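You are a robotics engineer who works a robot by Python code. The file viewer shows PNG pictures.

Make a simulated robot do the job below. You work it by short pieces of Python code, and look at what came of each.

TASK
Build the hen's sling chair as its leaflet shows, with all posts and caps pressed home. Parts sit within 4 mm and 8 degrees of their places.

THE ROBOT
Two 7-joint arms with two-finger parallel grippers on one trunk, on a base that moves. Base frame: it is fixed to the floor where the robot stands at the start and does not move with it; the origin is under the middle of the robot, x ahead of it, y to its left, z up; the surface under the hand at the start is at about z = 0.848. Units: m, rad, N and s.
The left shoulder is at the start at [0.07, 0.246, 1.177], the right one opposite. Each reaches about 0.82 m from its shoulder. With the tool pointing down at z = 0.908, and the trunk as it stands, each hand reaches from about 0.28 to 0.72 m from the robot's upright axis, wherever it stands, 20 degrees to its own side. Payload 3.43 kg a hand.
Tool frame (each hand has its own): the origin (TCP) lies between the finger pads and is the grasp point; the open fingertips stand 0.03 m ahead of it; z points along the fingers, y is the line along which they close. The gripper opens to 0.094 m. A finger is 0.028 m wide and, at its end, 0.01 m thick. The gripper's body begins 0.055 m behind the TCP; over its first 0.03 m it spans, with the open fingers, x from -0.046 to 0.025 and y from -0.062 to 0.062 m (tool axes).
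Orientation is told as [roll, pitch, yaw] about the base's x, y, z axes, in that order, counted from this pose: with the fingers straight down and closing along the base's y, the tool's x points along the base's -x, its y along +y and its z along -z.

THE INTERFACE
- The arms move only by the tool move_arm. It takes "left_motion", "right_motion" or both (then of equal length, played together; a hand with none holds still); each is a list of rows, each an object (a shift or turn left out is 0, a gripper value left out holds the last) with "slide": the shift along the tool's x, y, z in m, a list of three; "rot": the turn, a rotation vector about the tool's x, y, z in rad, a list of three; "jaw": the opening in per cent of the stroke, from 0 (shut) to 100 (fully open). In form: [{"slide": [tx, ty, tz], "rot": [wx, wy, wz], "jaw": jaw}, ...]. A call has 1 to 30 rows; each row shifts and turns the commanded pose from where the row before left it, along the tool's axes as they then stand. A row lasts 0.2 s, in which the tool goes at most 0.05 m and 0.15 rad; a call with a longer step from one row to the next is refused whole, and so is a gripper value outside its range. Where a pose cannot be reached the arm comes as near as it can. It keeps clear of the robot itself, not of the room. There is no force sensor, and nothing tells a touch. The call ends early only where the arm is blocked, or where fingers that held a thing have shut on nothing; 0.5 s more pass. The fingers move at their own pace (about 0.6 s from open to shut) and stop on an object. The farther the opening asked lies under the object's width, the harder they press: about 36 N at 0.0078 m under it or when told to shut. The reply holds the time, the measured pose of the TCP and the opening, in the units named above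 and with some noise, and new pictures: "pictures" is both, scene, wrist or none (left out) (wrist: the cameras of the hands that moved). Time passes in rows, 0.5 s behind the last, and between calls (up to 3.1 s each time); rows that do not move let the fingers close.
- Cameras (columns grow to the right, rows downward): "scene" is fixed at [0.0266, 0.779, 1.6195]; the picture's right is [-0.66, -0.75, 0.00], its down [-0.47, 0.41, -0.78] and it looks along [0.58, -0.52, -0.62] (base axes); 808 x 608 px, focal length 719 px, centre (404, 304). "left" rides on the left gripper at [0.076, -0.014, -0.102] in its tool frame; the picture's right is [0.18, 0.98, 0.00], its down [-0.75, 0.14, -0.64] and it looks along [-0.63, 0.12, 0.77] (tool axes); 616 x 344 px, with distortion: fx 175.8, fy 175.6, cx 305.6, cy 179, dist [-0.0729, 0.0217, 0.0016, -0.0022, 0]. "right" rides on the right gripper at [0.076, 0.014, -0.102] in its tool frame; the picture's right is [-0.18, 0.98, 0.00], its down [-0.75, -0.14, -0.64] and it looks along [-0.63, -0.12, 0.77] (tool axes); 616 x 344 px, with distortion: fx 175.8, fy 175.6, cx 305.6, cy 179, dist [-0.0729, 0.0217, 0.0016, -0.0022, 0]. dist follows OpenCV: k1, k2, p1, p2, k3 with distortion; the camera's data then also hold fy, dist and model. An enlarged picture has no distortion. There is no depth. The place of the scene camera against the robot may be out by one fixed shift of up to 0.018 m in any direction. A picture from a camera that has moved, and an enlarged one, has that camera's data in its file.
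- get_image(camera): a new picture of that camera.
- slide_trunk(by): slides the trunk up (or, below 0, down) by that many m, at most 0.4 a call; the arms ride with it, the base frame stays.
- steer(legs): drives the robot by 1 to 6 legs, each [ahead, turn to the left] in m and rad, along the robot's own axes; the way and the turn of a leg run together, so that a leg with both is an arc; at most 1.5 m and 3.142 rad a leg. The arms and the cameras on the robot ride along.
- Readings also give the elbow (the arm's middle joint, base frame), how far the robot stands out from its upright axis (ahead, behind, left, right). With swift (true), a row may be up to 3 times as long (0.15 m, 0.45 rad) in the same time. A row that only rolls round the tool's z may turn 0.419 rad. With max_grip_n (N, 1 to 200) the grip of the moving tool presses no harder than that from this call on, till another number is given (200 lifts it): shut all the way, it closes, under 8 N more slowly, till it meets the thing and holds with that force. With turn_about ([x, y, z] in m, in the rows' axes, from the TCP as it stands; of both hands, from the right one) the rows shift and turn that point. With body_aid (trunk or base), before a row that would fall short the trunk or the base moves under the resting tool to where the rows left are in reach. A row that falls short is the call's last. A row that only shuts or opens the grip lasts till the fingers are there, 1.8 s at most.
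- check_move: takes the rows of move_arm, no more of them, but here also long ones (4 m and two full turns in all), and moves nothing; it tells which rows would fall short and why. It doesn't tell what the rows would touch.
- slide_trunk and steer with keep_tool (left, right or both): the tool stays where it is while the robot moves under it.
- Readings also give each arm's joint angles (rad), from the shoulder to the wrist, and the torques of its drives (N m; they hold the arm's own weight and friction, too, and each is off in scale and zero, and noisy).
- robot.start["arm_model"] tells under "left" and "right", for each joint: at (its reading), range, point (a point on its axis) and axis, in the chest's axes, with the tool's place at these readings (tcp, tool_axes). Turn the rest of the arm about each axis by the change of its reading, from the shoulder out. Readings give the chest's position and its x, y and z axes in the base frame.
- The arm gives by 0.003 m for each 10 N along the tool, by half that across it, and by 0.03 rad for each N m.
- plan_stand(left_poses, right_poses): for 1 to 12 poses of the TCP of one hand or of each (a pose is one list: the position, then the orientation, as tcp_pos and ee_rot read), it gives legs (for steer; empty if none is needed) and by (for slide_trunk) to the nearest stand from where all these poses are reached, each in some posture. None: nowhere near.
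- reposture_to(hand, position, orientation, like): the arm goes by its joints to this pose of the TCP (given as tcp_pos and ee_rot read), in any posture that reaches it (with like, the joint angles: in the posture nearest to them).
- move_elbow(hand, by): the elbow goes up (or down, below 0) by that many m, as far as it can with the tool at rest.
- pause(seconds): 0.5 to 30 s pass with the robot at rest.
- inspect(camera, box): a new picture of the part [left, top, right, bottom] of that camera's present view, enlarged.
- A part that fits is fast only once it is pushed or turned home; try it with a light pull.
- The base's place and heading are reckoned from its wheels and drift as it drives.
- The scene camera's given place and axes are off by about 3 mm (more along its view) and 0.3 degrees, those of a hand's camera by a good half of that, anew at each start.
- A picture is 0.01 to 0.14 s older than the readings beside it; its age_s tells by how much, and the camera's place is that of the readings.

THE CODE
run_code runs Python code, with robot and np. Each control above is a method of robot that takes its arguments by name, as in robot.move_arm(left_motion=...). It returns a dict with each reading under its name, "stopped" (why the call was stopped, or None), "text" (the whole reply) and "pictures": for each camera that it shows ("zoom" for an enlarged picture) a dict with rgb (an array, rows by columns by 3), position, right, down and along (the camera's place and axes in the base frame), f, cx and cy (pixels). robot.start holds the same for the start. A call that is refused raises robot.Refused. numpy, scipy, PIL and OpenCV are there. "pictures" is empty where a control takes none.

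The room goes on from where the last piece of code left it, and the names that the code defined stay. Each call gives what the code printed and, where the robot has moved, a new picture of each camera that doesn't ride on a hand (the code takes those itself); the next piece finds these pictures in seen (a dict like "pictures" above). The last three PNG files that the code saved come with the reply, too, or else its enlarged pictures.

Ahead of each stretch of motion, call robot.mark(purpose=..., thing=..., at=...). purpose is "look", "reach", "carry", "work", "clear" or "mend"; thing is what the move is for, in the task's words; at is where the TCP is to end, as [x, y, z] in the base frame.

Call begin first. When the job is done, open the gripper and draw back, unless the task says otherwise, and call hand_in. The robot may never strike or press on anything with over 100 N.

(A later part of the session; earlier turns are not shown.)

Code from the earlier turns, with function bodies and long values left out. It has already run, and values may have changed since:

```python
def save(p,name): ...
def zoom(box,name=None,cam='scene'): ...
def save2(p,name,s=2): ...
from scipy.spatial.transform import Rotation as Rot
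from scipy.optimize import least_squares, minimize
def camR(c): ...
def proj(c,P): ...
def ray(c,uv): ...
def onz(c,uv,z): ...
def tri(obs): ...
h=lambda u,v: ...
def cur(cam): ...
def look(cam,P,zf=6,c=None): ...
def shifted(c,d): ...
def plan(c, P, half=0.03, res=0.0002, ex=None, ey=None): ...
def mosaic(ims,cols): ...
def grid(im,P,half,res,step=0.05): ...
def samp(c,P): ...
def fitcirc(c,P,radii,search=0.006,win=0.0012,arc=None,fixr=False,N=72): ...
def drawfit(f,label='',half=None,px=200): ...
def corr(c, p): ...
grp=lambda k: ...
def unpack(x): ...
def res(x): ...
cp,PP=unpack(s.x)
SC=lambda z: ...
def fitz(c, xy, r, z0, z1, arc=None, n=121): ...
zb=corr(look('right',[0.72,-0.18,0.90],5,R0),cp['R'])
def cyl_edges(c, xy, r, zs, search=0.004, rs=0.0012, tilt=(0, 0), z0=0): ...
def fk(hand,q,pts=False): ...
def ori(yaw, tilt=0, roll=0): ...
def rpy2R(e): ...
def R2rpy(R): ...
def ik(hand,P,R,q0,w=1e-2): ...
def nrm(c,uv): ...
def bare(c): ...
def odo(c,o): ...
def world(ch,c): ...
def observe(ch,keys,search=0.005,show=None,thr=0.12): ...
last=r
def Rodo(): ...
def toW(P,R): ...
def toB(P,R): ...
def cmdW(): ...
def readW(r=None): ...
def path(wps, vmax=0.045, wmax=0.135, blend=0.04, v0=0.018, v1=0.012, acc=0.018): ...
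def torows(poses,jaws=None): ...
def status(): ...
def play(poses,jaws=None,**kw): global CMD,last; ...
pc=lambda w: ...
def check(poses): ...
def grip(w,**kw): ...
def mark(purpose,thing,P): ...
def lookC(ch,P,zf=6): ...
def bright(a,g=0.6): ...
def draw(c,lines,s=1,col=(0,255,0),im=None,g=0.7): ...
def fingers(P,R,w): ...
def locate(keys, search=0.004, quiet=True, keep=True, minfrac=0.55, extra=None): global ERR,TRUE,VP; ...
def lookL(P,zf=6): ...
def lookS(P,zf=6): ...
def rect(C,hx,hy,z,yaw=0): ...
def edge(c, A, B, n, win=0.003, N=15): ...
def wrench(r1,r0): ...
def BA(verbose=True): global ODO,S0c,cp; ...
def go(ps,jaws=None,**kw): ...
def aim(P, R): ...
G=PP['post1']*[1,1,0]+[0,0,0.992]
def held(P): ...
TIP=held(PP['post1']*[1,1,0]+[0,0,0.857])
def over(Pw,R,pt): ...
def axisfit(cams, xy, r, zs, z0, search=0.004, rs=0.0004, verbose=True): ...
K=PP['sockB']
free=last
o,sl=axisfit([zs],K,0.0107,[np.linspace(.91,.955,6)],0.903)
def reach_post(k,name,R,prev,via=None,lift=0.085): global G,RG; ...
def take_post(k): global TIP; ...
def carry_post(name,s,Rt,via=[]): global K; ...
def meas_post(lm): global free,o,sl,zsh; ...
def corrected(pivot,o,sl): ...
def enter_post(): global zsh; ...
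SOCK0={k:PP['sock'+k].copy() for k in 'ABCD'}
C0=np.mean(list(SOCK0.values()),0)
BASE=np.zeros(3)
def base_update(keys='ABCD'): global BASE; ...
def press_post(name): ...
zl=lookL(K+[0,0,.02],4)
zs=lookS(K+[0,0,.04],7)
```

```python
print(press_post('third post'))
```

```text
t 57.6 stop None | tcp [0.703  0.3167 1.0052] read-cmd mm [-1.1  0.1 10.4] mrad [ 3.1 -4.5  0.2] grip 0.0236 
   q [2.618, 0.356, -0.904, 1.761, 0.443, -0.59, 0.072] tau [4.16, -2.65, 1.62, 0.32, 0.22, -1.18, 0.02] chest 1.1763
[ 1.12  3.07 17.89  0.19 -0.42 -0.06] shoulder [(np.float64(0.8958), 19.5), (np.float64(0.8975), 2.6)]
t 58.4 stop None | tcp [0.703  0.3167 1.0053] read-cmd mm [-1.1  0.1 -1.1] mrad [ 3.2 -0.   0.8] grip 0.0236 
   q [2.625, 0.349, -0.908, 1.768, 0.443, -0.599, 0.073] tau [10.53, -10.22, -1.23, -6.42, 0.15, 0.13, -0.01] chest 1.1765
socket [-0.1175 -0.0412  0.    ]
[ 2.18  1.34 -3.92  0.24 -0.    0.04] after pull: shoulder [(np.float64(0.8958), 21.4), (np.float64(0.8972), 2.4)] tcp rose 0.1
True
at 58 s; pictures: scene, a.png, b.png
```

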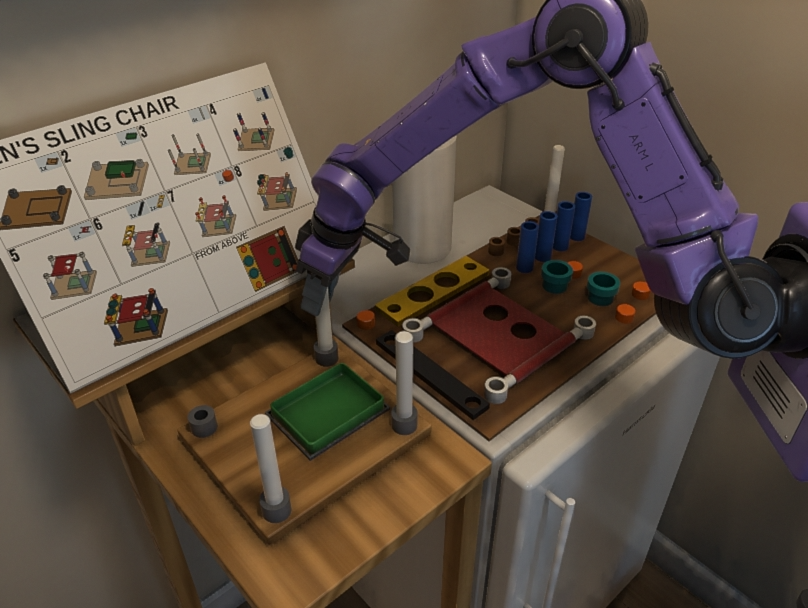

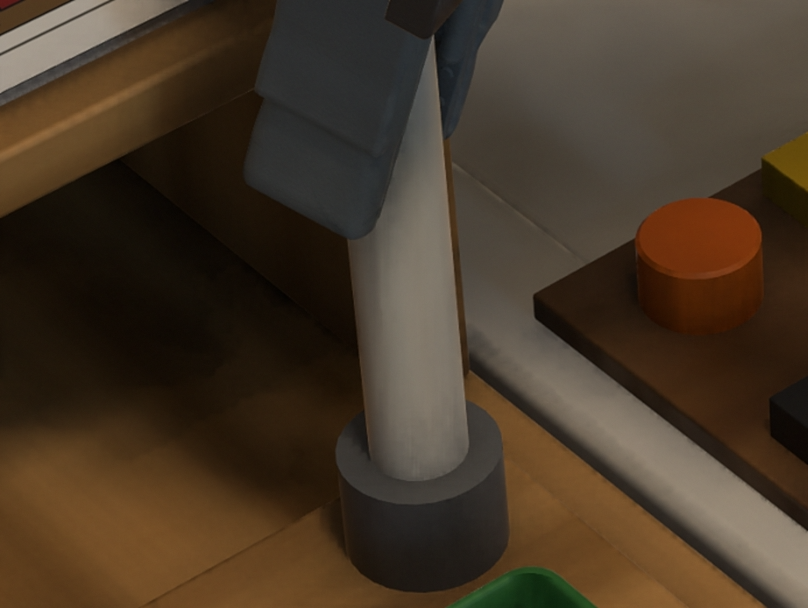

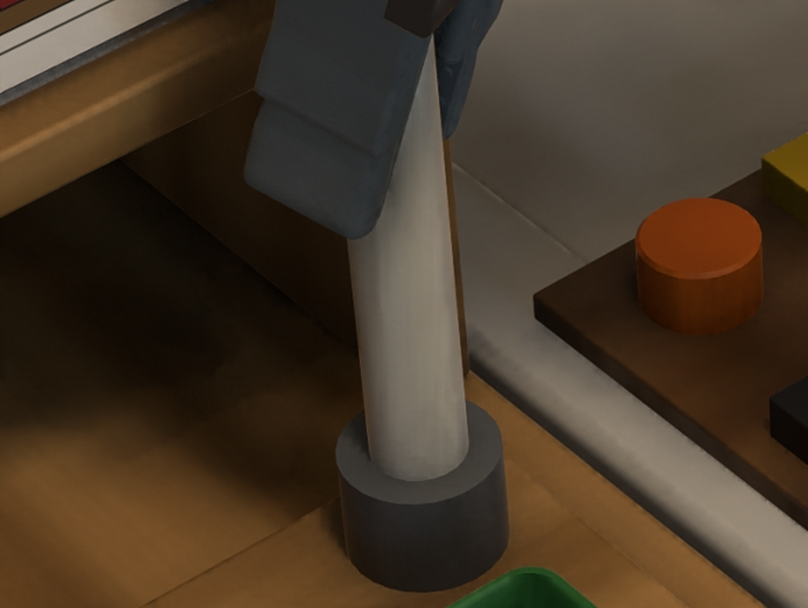

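```python
def reach_post(k,name,R,prev,via=None,lift=0.085,z=0.992):
    global G,RG
    P,Rc=cmdW()
    mark('clear',prev,P+[0,0,0.07]); grip(0.036)
    G=PP[k]*[1,1,0]+[0,0,z]; RG=R; Gc=G-[0.0003,-0.0007,0.001]
    mark('reach',name,G)
    ps=path([(P+[-0.01,-0.005,lift+0.015],Rc,0.03)]+(via or [])+[(Gc+[-0.015,0.008,0.085],R,0.035),(Gc+[0,0,0.02],R)])
    go(ps)
    locate(['sl1','sl2','sl3','sl4','ring3','yh1','yc1','yc2','cup2','cap3'])
    print('off',(TRUE[1].T@(G+[0,0,.02]-TRUE[0])*1e3).round(1))
reach_post('post4','fourth post',ori(-30,20),'third post',z=1.006)
base_update()
save2(cur('left'),'a.png')
```

```text
t 59.1 stop None | tcp [0.7042 0.3167 1.0064] read-cmd mm [ 0.1  0.1 -0. ] mrad [2.3 1.8 0.8] grip 0.0356 
   q [2.625, 0.347, -0.908, 1.766, 0.445, -0.604, 0.077] tau [9.13, -8.45, -1.74, -5.94, 0.01, 0.28, -0.01] chest 1.1768
t 63.4 stop None | tcp [ 0.7357 -0.255   1.0246] read-cmd mm [-0.5  0.2 -0.4] mrad [ 0.7  3.1 -0.6] grip 0.0356 
   q [2.089, -0.199, -0.223, 0.902, 0.562, -1.018, 0.339] tau [19.19, 1.83, -2.14, -7.54, -0.03, 0.4, -0.1] chest 1.1769
located by ['sl4'] res 0.1 true [ 0.7356 -0.2538  1.0242] true-cmd mm [-0.6  1.4 -0.8] mrad [ 1.8  3.3 -0.4]
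off [-2.3 -1.4 -1.1]
  A [-0.04  0.03] 0.026 71 
  B [-0.09  0.01] 0.027 71 
  C [-0.16 -0.08] 0.045 71 
  D [ 0.03 -0.13] 0.046 71 
base [ 0.64  0.55 -7.65] res 0.4
at 63 s; pictures: scene, a.png
```

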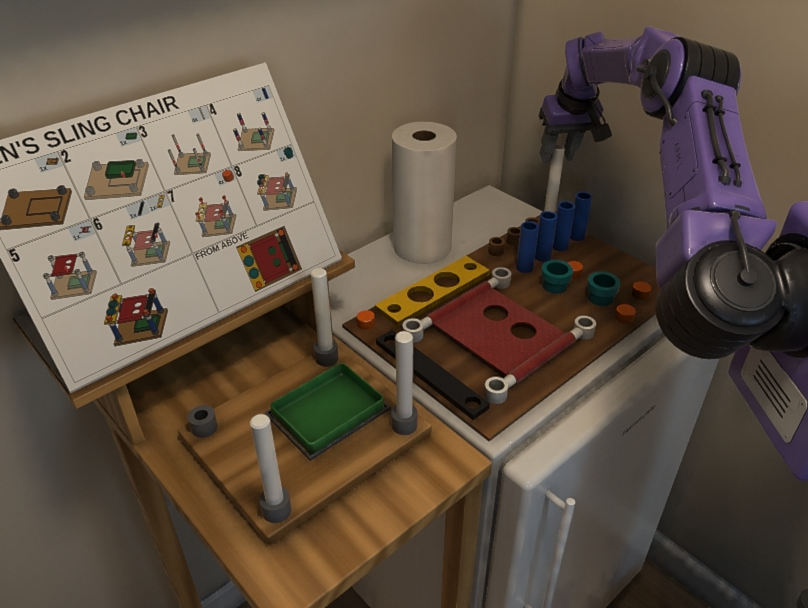

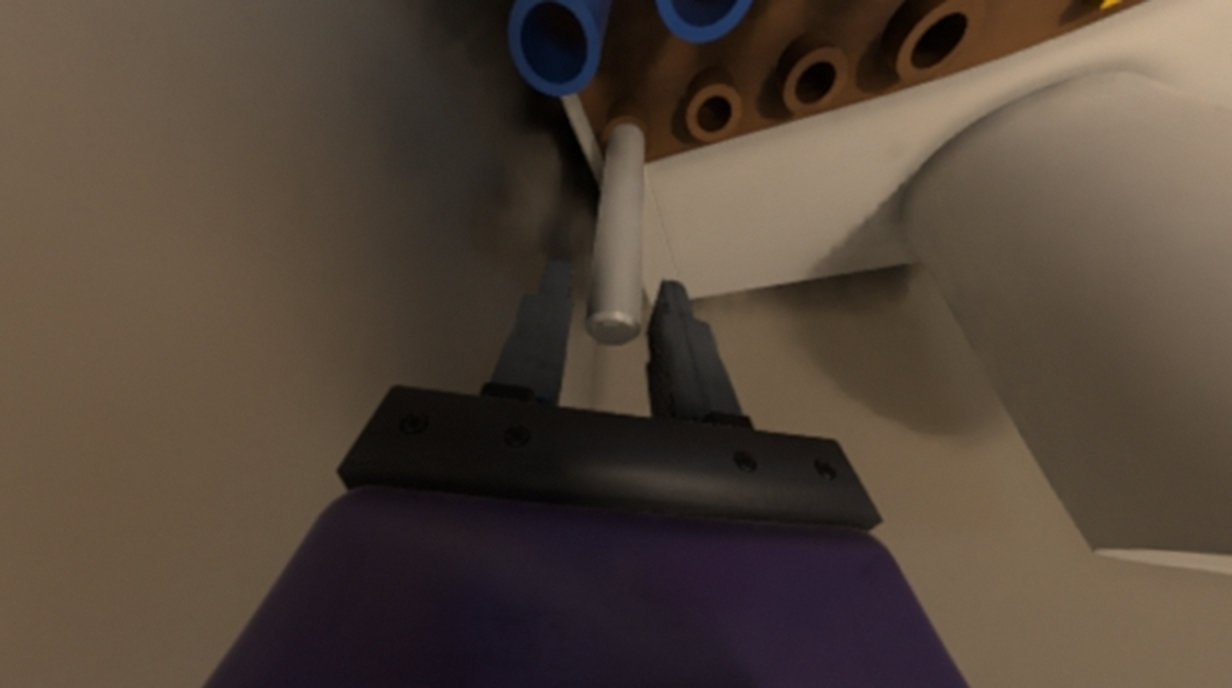

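```python
G=G+[0,0.0007,0]
take_post('post4')
carry_post('fourth post','D',ori(38,20),[([0.725,-0.05,1.09],ori(-8,20),0.08),([0.62,0.31,1.09],ori(25,20),0.08)])
meas_post(['sockC'])
```

```text
t 64.8 stop None | tcp [ 0.7371 -0.2571  1.0063] read-cmd mm [ 0.  -0.5 -0.5] mrad [7.2 1.4 0.4] grip 0.02 
   q [2.051, -0.206, -0.23, 0.892, 0.55, -0.984, 0.335] tau [19.74, 1.05, -1.66, -7.37, 0.0, 0.3, -0.04] chest 1.1769
located by ['sl4'] res 0.1 true [ 0.7365 -0.2565  1.0059] true-cmd mm [-0.6  0.1 -0.9] mrad [7.6 1.9 0.4]
[0.0506 0.     0.139 ]
t 70.0 stop None | tcp [0.7052 0.5263 1.0518] read-cmd mm [ 0.5 -0.2  2.7] mrad [ 0.1  1.4 -1.7] grip 0.02 
   q [2.632, 0.679, -1.267, 1.278, 0.672, -0.897, -0.012] tau [6.05, -14.0, -2.21, -7.14, 0.12, 0.43, -0.05] chest 1.1771
located by [] res None true [0.7052 0.5263 1.0518] true-cmd mm [ 0.5 -0.2  2.7] mrad [ 0.1  1.4 -1.7]
socket [ 0.34 -0.53  0.  ] [0.0181 0.0094] 0.044 94
socket [0.   0.02 0.  ] [0.018  0.0094] 0.036 108
  n [-0.71  0.71] [(1.23, 10.87), (1.13, 10.92), (1.15, 10.95), (1.03, 11.07), (1.05, 11.05), (1.08, 11.07)]
  n [0.33 0.94] [(-1.4, 10.8), (-1.4, 10.8), (-1.4, 10.8), (-1.4, 10.8), (-1.4, 10.8), (-1.4, 10.8), (-1.37, 10.82), (-1.37, 10.82)]
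offset [-2.5053 -0.6287] slope [ 4.9592 -1.2226]
shoulder [(np.float64(0.9267), 69.4), (np.float64(0.925), 1.8)]
at 70 s; pictures: scene, a.png, b.png
```

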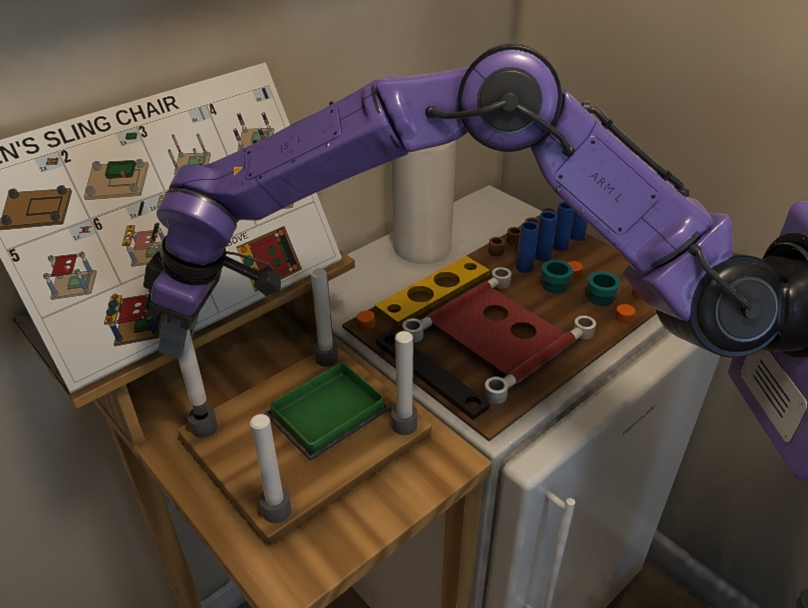

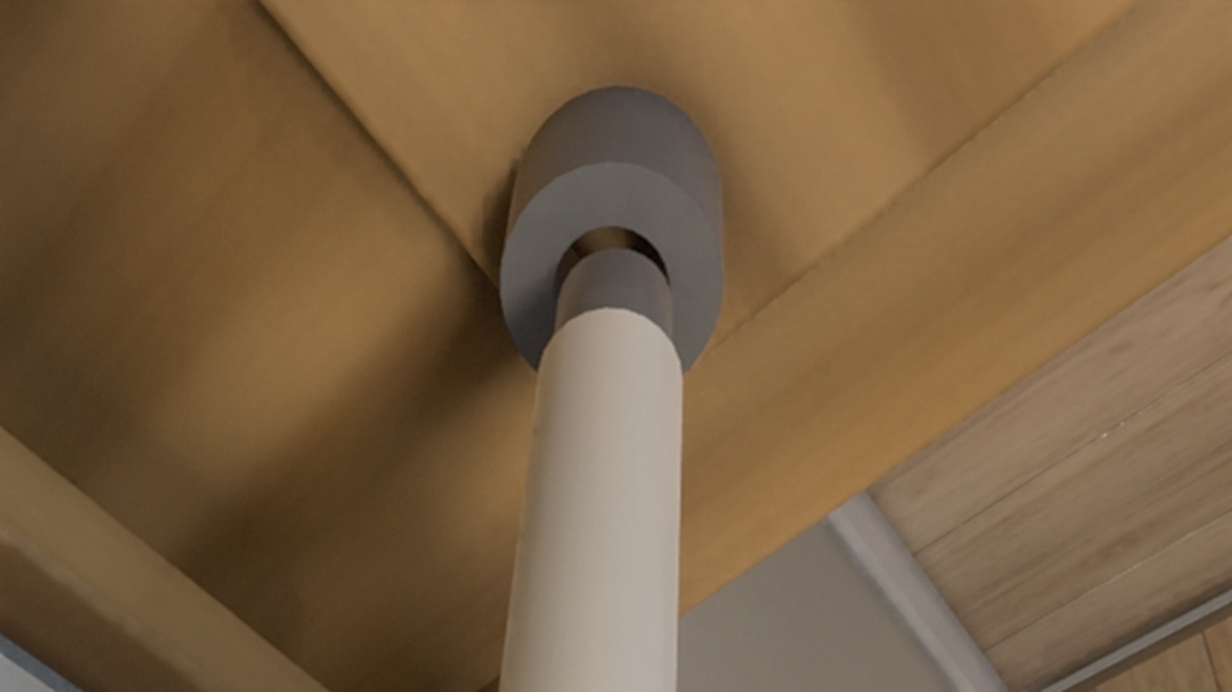

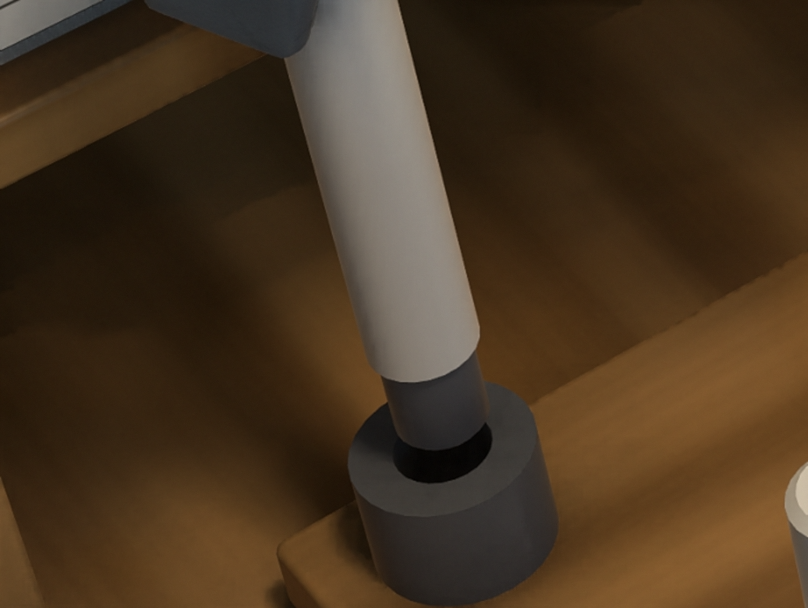

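```python
if enter_post(): print(press_post('fourth post'))
```

```text
t 71.6 stop None | tcp [0.7055 0.5266 1.0322] read-cmd mm [-1.  -0.7  1.8] mrad [ 7.7  1.2 -3. ] grip 0.02 
   q [2.613, 0.707, -1.243, 1.286, 0.663, -0.84, -0.037] tau [5.77, -13.87, -2.39, -7.32, 0.12, 0.27, 0.05] chest 1.1771
[-1.12 -1.15 -0.53  0.34 -0.43 -0.11] shoulder [(np.float64(0.9065), 64.2), (np.float64(0.9055), 2.8)]
  n [0.33 0.94] [(-0.15, 10.75), (-0.2, 10.8), (-0.25, 10.8), (-0.32, 10.77), (-0.4, 10.8)]
t 72.9 stop None | tcp [0.7077 0.5271 1.0213] read-cmd mm [ 1.2 -0.2  8.7] mrad [10.3 -0.6 -3.6] grip 0.02 
   q [2.595, 0.728, -1.223, 1.281, 0.658, -0.813, -0.044] tau [3.57, -7.63, 0.22, -2.4, 0.04, -0.57, -0.04] chest 1.1777
[-1.64  1.43 13.7  -0.   -0.39 -0.1 ] shoulder [(np.float64(0.8958), 28.5), (np.float64(0.8975), 3.4)]
t 73.5 stop None | tcp [0.7057 0.5286 1.022 ] read-cmd mm [-0.8  1.3 -0.5] mrad [ 4.5  3.8 -0.4] grip 0.02 
   q [2.604, 0.721, -1.23, 1.288, 0.658, -0.819, -0.044] tau [6.53, -15.56, -2.24, -8.42, 0.1, 0.39, 0.03] chest 1.1777
socket [-0.1564  0.0575  0.    ]
[-2.05 -0.19 -3.32  0.18 -0.63 -0.17] after pull: shoulder [(np.float64(0.8958), 30.5), (np.float64(0.8978), 3.8)] tcp rose 0.7
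True
at 74 s; pictures: scene, a.png, b.png
```

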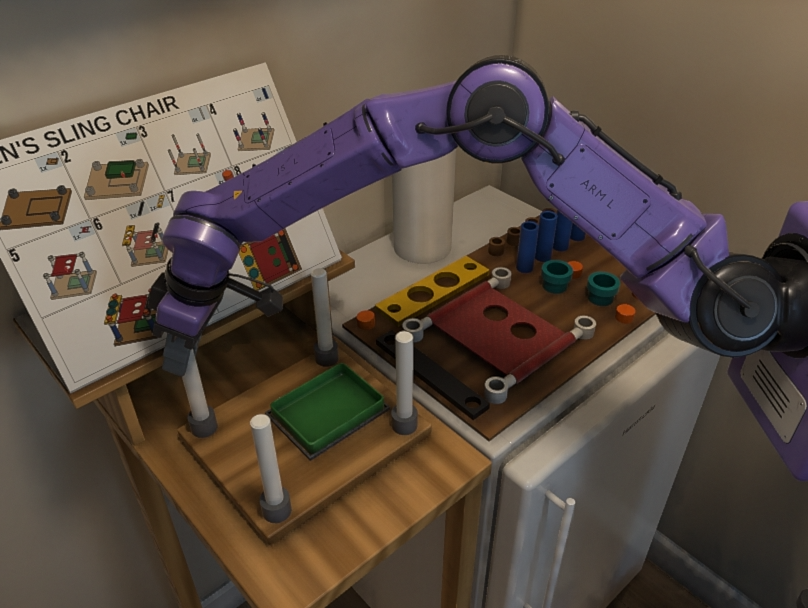

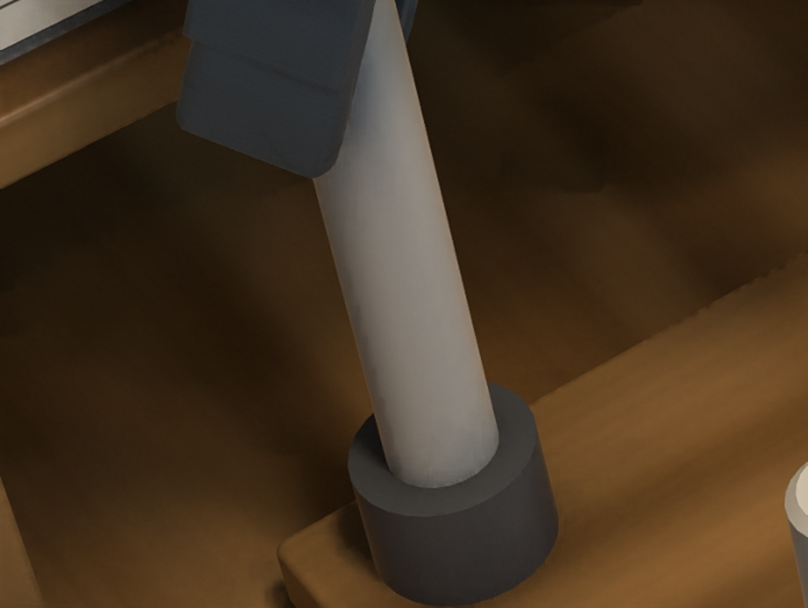

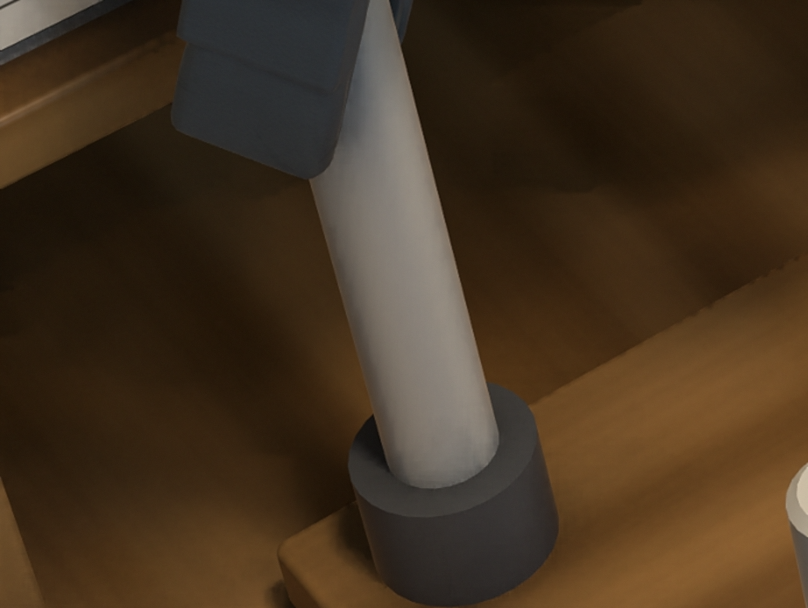

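```python
zq=lookS([0.75,0.63,0.98],6); save(zq,'b.png'); zledge=zq
def reach_sleeve(k,name,R,prev,via=None,up=1.105,opening=0.039):
    global G,RG
    P,Rc=cmdW()
    mark('clear',prev,np.r_[P[:2],1.08]); grip(opening)
    RG=R; G=over(PP[k]+[0,0,-0.010],R,np.array([0,0,0.016])); Gc=G-[0.0003,-0.0007,0.001]
    mark('reach',name,G)
    ps=path([(np.r_[P[:2]+[-0.005,-0.003],up],Rc,0.03)]+(via or [])+[(Gc+[-0.005,0.008,0.10],R,0.04),(Gc+[0,0,0.035],R)])
    go(ps,{4:pc(0.039)})
    locate(LM_SL)
    print('off',(TRUE[1].T@(G+[0,0,.035]-TRUE[0])*1e3).round(1))
LM_SL=['sl1','sl2','sl3','sl4','ring3','yh1','yc1','cup2','cap3']
reach_sleeve('sl1','first sleeve',ori(0),'fourth post',via=[([0.65,0.28,1.105],ori(22,12),0.08)])
base_update()
save2(cur('left'),'a.png')
```

```text
t 74.5 stop None | tcp [0.7054 0.5266 1.0239] read-cmd mm [-1.1 -0.7  1.4] mrad [ 4.5  3.8 -0.4] grip 0.0396 
   q [2.606, 0.719, -1.23, 1.285, 0.658, -0.826, -0.04] tau [6.08, -13.17, -2.42, -6.81, 0.08, 0.33, -0.03] chest 1.1772
t 78.7 stop None | tcp [ 0.6642 -0.1037  0.9864] read-cmd mm [-1.8 -1.7 -0.7] mrad [ 8.   2.  -0.8] grip 0.0396 
   q [2.314, -0.183, -0.312, 1.456, 0.728, -1.115, 0.586] tau [16.38, 1.03, -2.59, -5.78, 0.01, 0.11, -0.07] chest 1.1775
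located by ['sl1', 'sl2', 'sl3', 'sl4', 'ring3', 'yc1', 'cup2', 'cap3'] res 0.8 true [ 0.6627 -0.1051  0.9868] true-cmd mm [-3.3 -3.  -0.3] mrad [ 8.9  2.8 -0.7]
off [-3.6  2.4 -1.3]
  A [-0.22 -0.06] 0.033 71 
  B [-0.04 -0.08] 0.028 70 
  C [-0.01  0.05] 0.041 71 
  D [-0.14 -0.  ] 0.033 70 
base [ 0.54  0.53 -7.02] res 0.5
at 79 s; pictures: scene, b.png, a.png
```

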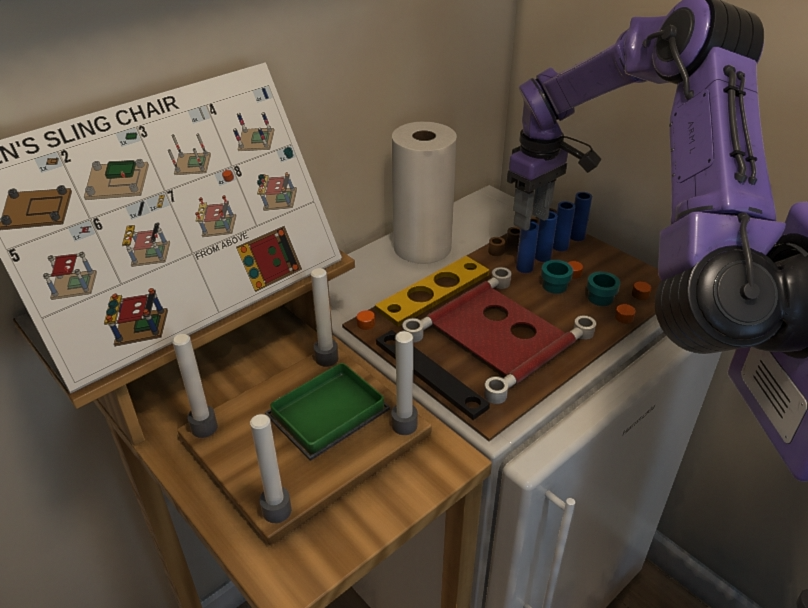

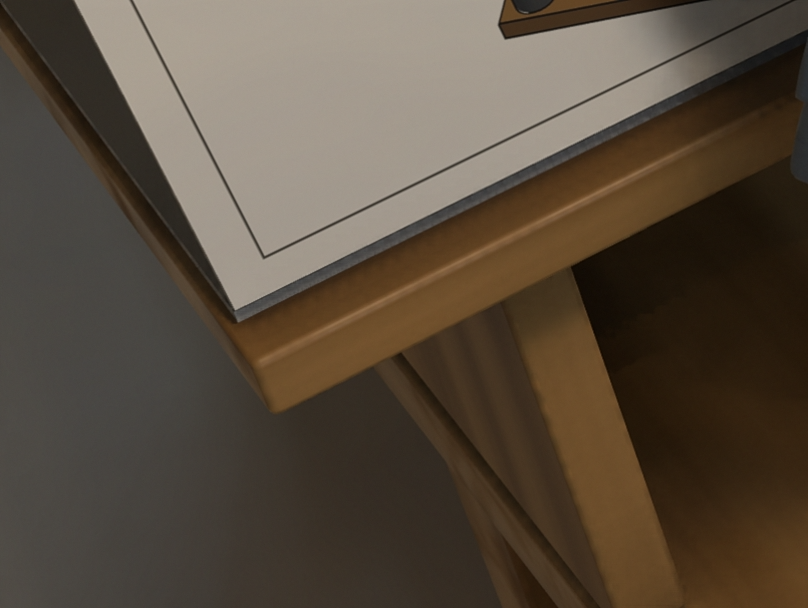

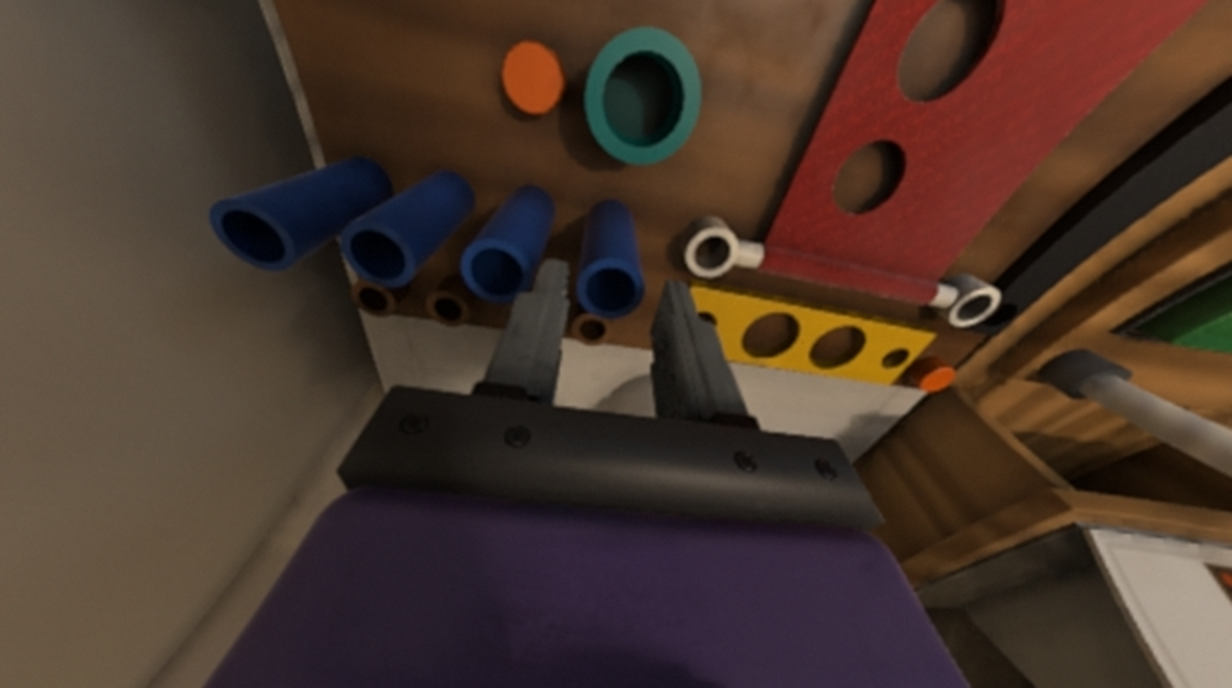

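```python
print('ledge left end',onz(zledge,(262,362),0.982),onz(zledge,(790,95),0.982))
def aim(P,R,k=1.0):
    return (np.array(P)-k*ERR[0],Rot.from_rotvec(-k*ERR[1]).as_matrix()@R)
def down_to(G,RG,k=0.85):
    Pt,Rt=aim(G,RG,k); P,R=cmdW()
    return [(np.r_[Pt[:2],P[2]+(Pt[2]-P[2])*t],Rt) for t in (0.18,0.5,0.83,1)]
play(down_to(G,RG))
locate(['sl2','sl3','sl4','ring3','yc1','cup2','cap3'])
print('off',(TRUE[1].T@(G-TRUE[0])*1e3).round(1))
save2(cur('left'),'a.png')
```

```text
ledge left end [0.7505 0.659  0.982 ] [0.7516 0.5413 0.982 ]
t 80.1 stop None | tcp [ 0.668  -0.1003  0.954 ] read-cmd mm [-1.1 -0.2  0.7] mrad [ 3.5  2.4 -0.4] grip 0.0396 
   q [2.248, -0.159, -0.305, 1.449, 0.719, -1.033, 0.539] tau [16.29, 0.48, -2.74, -6.09, 0.0, 0.15, -0.05] chest 1.1775
located by ['sl2', 'sl3', 'sl4', 'ring3', 'yc1', 'cup2', 'cap3'] res 1.0 true [ 0.6672 -0.1008  0.9539] true-cmd mm [-1.9 -0.7  0.6] mrad [ 4.5  2.3 -0.9]
off [ 0.9 -1.9  0.9]
at 80 s; pictures: scene, a.png
```

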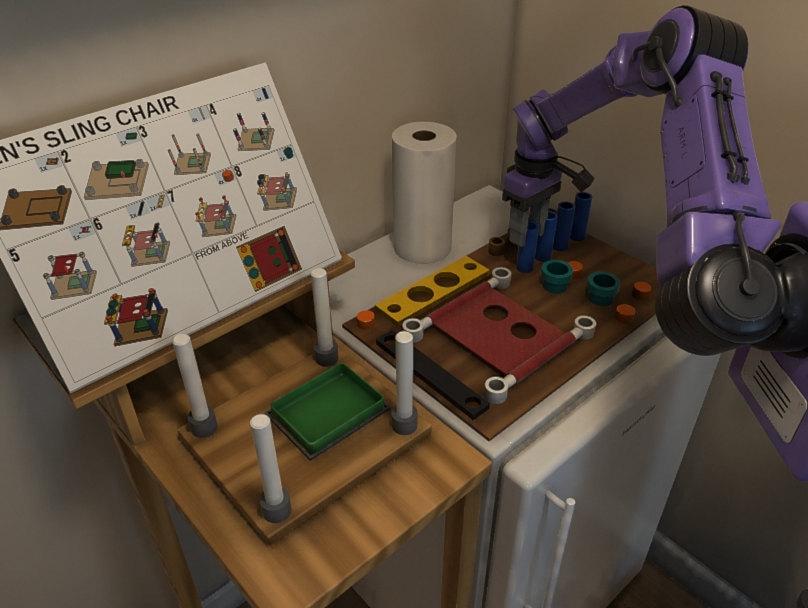

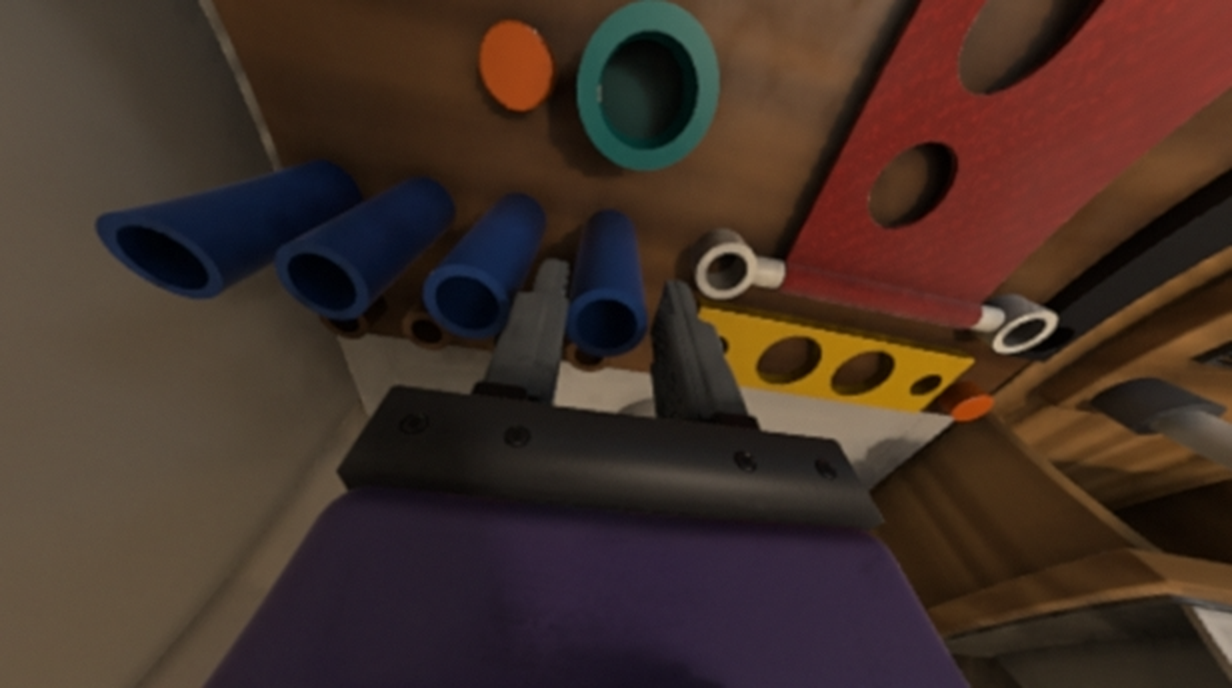

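```python
def close_on(G,k=0.6):
    P,R=cmdW(); d=TRUE[1][:,1]*(TRUE[1][:,1]@(G-TRUE[0]))*k
    play([(P+d,R),(P+d,R)],{1:0})
def carry_sleeve(name,s,Rt,via=[]):
    global K
    K=PP['top'+s]; P,R=cmdW(); Ht=over(K+[0,0,0.007],Rt,TIP)-[0,0,0.0008]
    mark('carry',name,Ht-[0,0,0.145])
    ps=path([(P+[0,0,0.12],R,0.06)]+via+[(Ht+[0,0,0.03],Rt,0.025),(Ht,Rt)],v0=0.014)
    go(ps)
close_on(G)
TIP=held(PP['sl1']*[1,1,0]+[0,0,0.857]); TIP[1]=0; print(TIP)
carry_sleeve('first sleeve','B',ori(38),[([0.58,0.15,1.16],ori(23),0.08)])
locate(['sockA','sockC','topA','topC','bh1','bh2','ring4','ring2'],quiet=False,keep=False)
zl=lookL(K+[0,0,.0],3);zs=lookS(K+[0,0,.0],5)
save(draw(zl,[],2),'a.png');save(zs,'b.png')
```

```text
t 80.8 stop None | tcp [ 0.6685 -0.1015  0.9536] read-cmd mm [-0.7 -0.2  0.3] mrad [ 3.5  2.4 -0.4] grip 0.0301 
   q [2.248, -0.161, -0.304, 1.449, 0.719, -1.033, 0.541] tau [17.05, -0.12, -2.61, -5.64, 0.04, 0.02, -0.01] chest 1.1775
[0.0009 0.     0.0969]
t 84.5 stop None | tcp [0.5232 0.3187 1.1394] read-cmd mm [-0.9 -0.9  1.9] mrad [ 4.6  2.3 -1.1] grip 0.0301 
   q [2.721, -0.148, -1.37, 2.091, 0.866, -1.361, 0.115] tau [5.64, -5.2, -2.98, -6.41, 0.01, 0.17, -0.06] chest 1.1771
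sockA [0.27 0.77] [17.99  8.81] 0.108 83 REJ
sockC [0.7  0.81] [18.04 10.72] 0.078 93 REJ
topA [0.12 1.28] [8.83] 0.066 47 REJ
topC [-1.75 -2.08] [8.79] 0.214 35 REJ
bh1 [0.47 0.61] [12.01] 0.083 71 
bh2 [0.54 0.74] [11.66] 0.088 64 
ring4 [0.43 0.72] [16.61 11.57] 0.037 143 
located by ['bh1', 'bh2', 'ring4'] res 0.3 true [0.5229 0.3183 1.1394] true-cmd mm [-1.1 -1.3  1.8] mrad [ 3.6  2.9 -1.7]
at 85 s; pictures: scene, a.png, b.png
```

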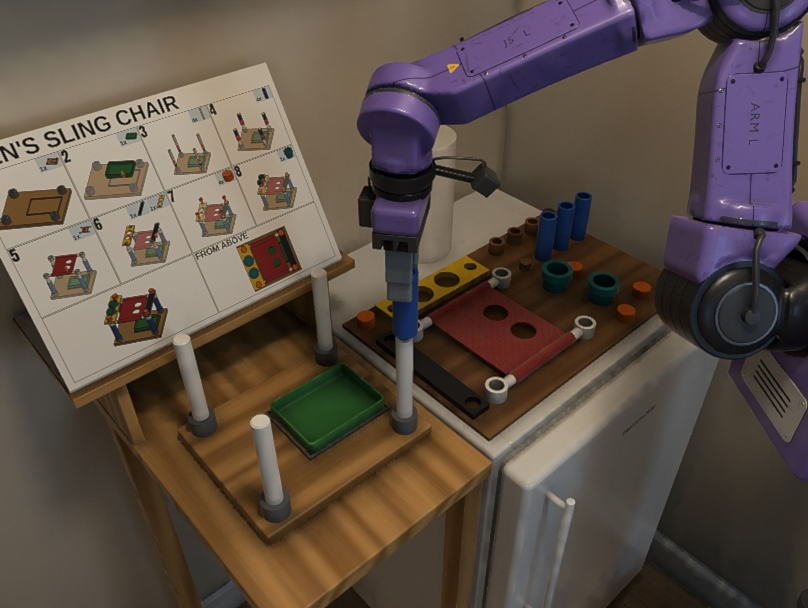

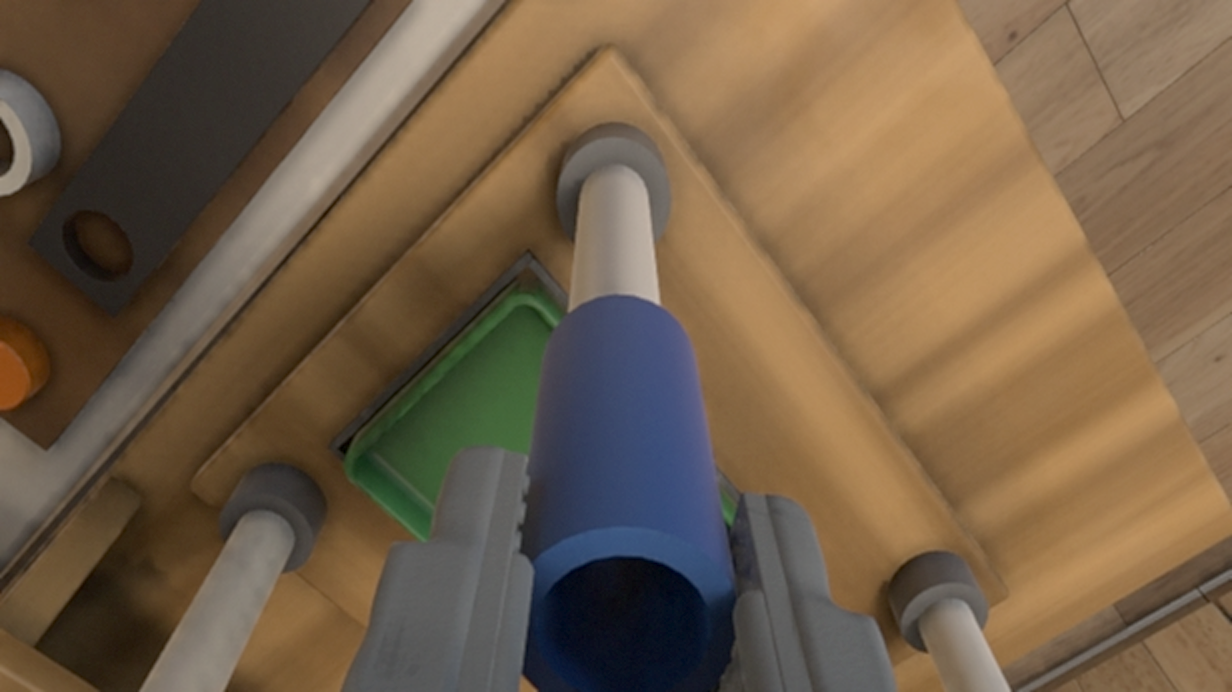

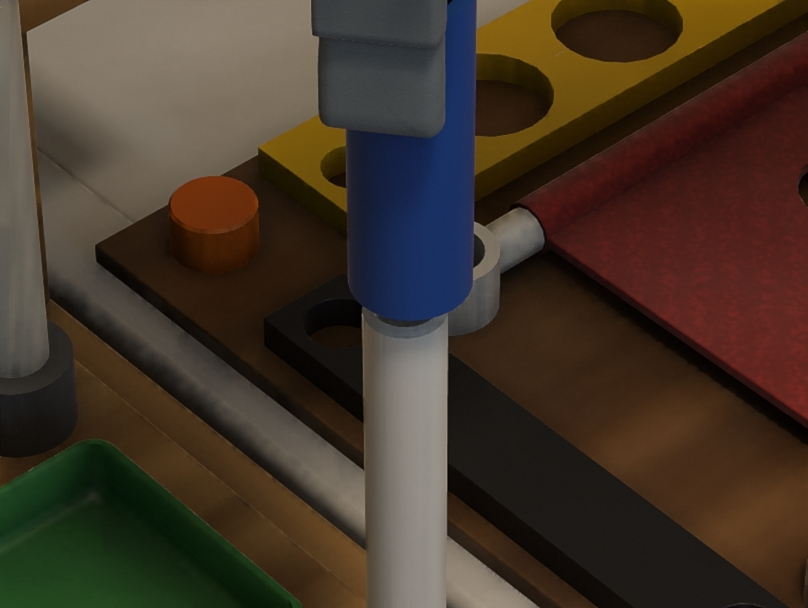

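```python
def meas_sleeve(new=True):
    global o,sl,zb,free,zl,zs
    free=last
    if new: zl=lookL(K,3);zs=lookS(K,5)
    op,sp=axisfit([zl,zs],K,0.0107,[np.linspace(.94,1.0,6),np.linspace(.95,1.025,6)],1.034)
    os_,ss=axisfit([zl,zs],K,0.0155,[np.linspace(1.05,1.085,6),np.linspace(1.048,1.085,7)],1.04)
    o=os_-op; sl=ss-sp; print('post',op*1e3,sp*1e3,'offset',o*1e3,'slope',sl*1e3)
    t=fitz(zs,K[:2]+os_,.0155,1.032,1.052); zb=t[0][0]; print('bottom',t[:2])
    save(draw(zl,[],2),'a.png');save(zs,'b.png')
meas_sleeve(False)
```

```text
n [-0.75  0.66] [(0.1, 10.89), (0.08, 10.97), (-0.07, 10.92), (-0.05, 11.04), (0.1, 10.94), (1.4, 11.09)]
  n [0.67 0.75] [(-1.25, 11.1), (-0.05, 10.75), (0.05, 10.85), (0.03, 10.82), (0.03, 10.82), (0.1, 10.85)]
  n [-0.75  0.66] [(1.2, 15.87), (1.3, 15.87), (1.3, 15.87), (1.38, 15.85), (1.25, 15.87), (1.6, 15.63)]
  n [0.67 0.75] [(-1.37, 15.62), (-1.4, 15.65), (-1.25, 15.5), (-1.52, 15.52), (-1.37, 15.72), (-1.4, 15.7), (-1.52, 15.47)]
post [0.089  0.0653] [2.1346 0.8989] offset [-1.8072 -0.334 ] slope [-10.7313   3.3808]
bottom [(np.float64(1.0437), 23.6), (np.float64(1.042), 4.4)]
at 85 s; pictures: a.png, b.png
```

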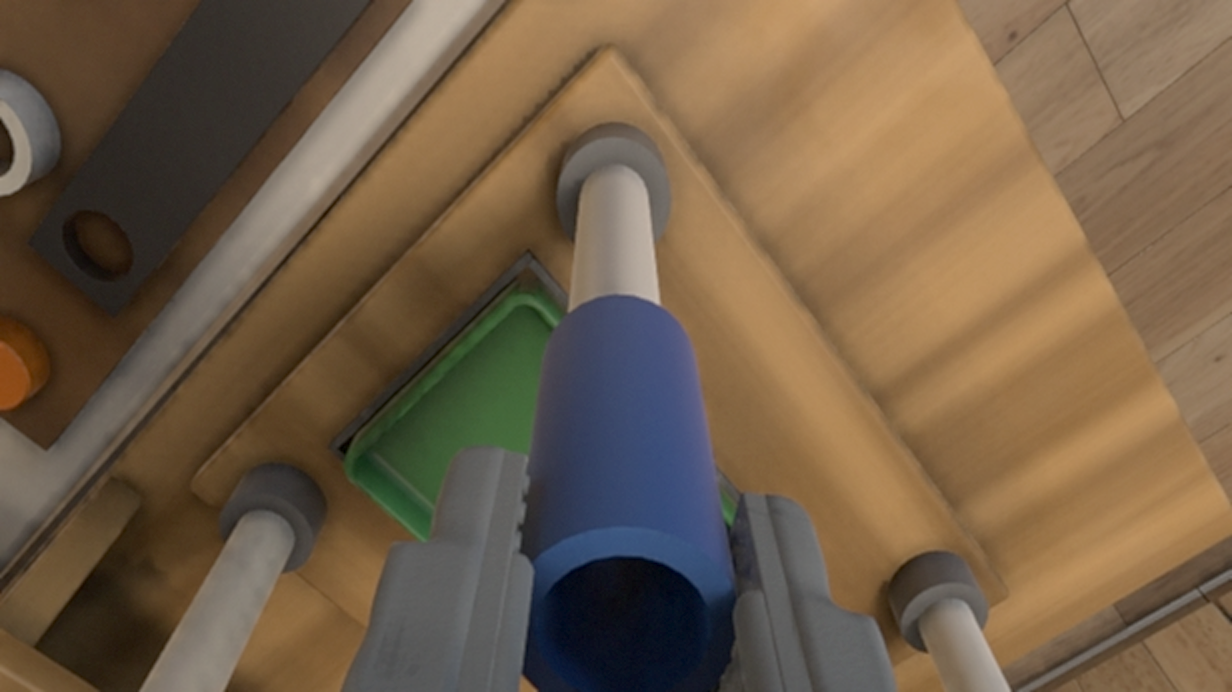

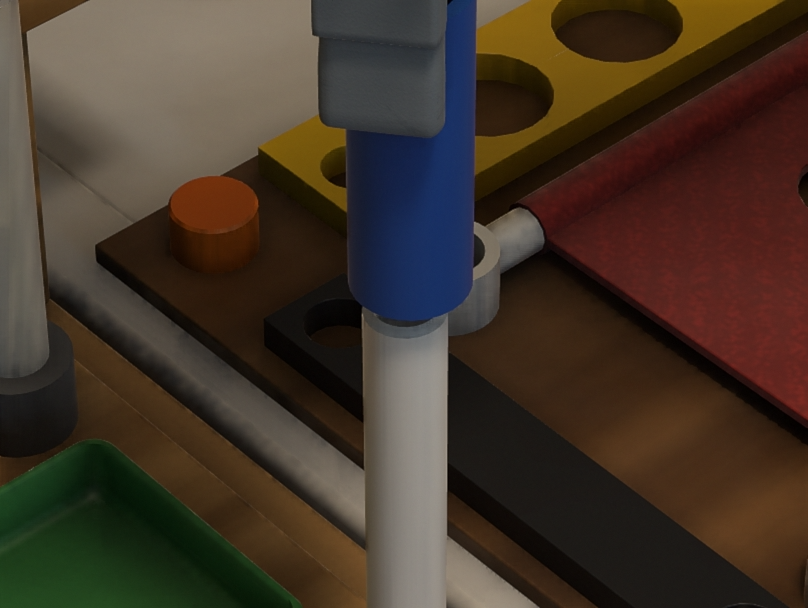

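```python
def thread_sleeve():
    global zb
    P1,R1=corrected(np.r_[K[:2],1.04],0.85*o,0.5*sl); D=zb-1.016
    play([(P1-[0,0,d],R1) for d in (0.001,0.005,0.010,0.017,D)])
    zs=lookS(K,5); t=fitz(zs,K,.0155,1.005,1.045,n=161); zb=t[0][0]; print(wrench(last,free),'bottom',t[:2])
    axisfit([zs],K,0.0107,[np.linspace(.95,1.0,4)],1.034);axisfit([zs],K,0.0155,[np.linspace(1.025,1.06,4)],1.034)
    save(zs,'a.png')
    return zb<1.021
def slide_sleeve():
    global zb
    P,R=cmdW(); play(path([(P-[0,0,zb-0.8962],R)],vmax=0.028,v0=0.014,v1=0.008))
    zs=lookS(K-[0,0,0.09],5); t=fitz(zs,K,.0155,0.89,0.92,n=121); zb=t[0][0]; print(wrench(last,free),'bottom',t[:2]); save(zs,'b.png')
if thread_sleeve(): slide_sleeve()
```

```text
t 86.0 stop None | tcp [0.5246 0.32   1.1117] read-cmd mm [-1.5  0.2  1.9] mrad [ 2.9 -3.1 -1.1] grip 0.0301 
   q [2.7, -0.113, -1.339, 2.128, 0.867, -1.264, 0.065] tau [6.14, -5.04, -3.2, -6.21, 0.01, 0.16, -0.05] chest 1.1771
[ 0.85 -0.38 -0.03  0.1   0.15 -0.01] bottom [(np.float64(1.0158), 25.1), (np.float64(1.014), 3.3)]
  n [0.67 0.75] [(-1.2, 11.1), (-0.07, 10.72), (0.03, 10.82), (0.08, 10.82)]
  n [0.67 0.75] [(-0.82, 15.62), (-0.67, 15.52), (-0.8, 15.6), (-0.72, 15.47)]
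t 87.9 stop None | tcp [0.5245 0.3199 0.9922] read-cmd mm [-1.6  0.1  2. ] mrad [ 1.  -0.7 -0.1] grip 0.0301 
   q [2.599, 0.119, -1.183, 2.21, 0.929, -0.859, -0.185] tau [6.49, -6.19, -2.95, -4.66, 0.11, 0.05, 0.04] chest 1.1762
[ 6.57  5.39 -3.22 -0.79  1.17 -0.09] bottom [(np.float64(0.896), 13.5), (np.float64(0.8925), 3.0)]
at 88 s; pictures: scene, a.png, b.png
```

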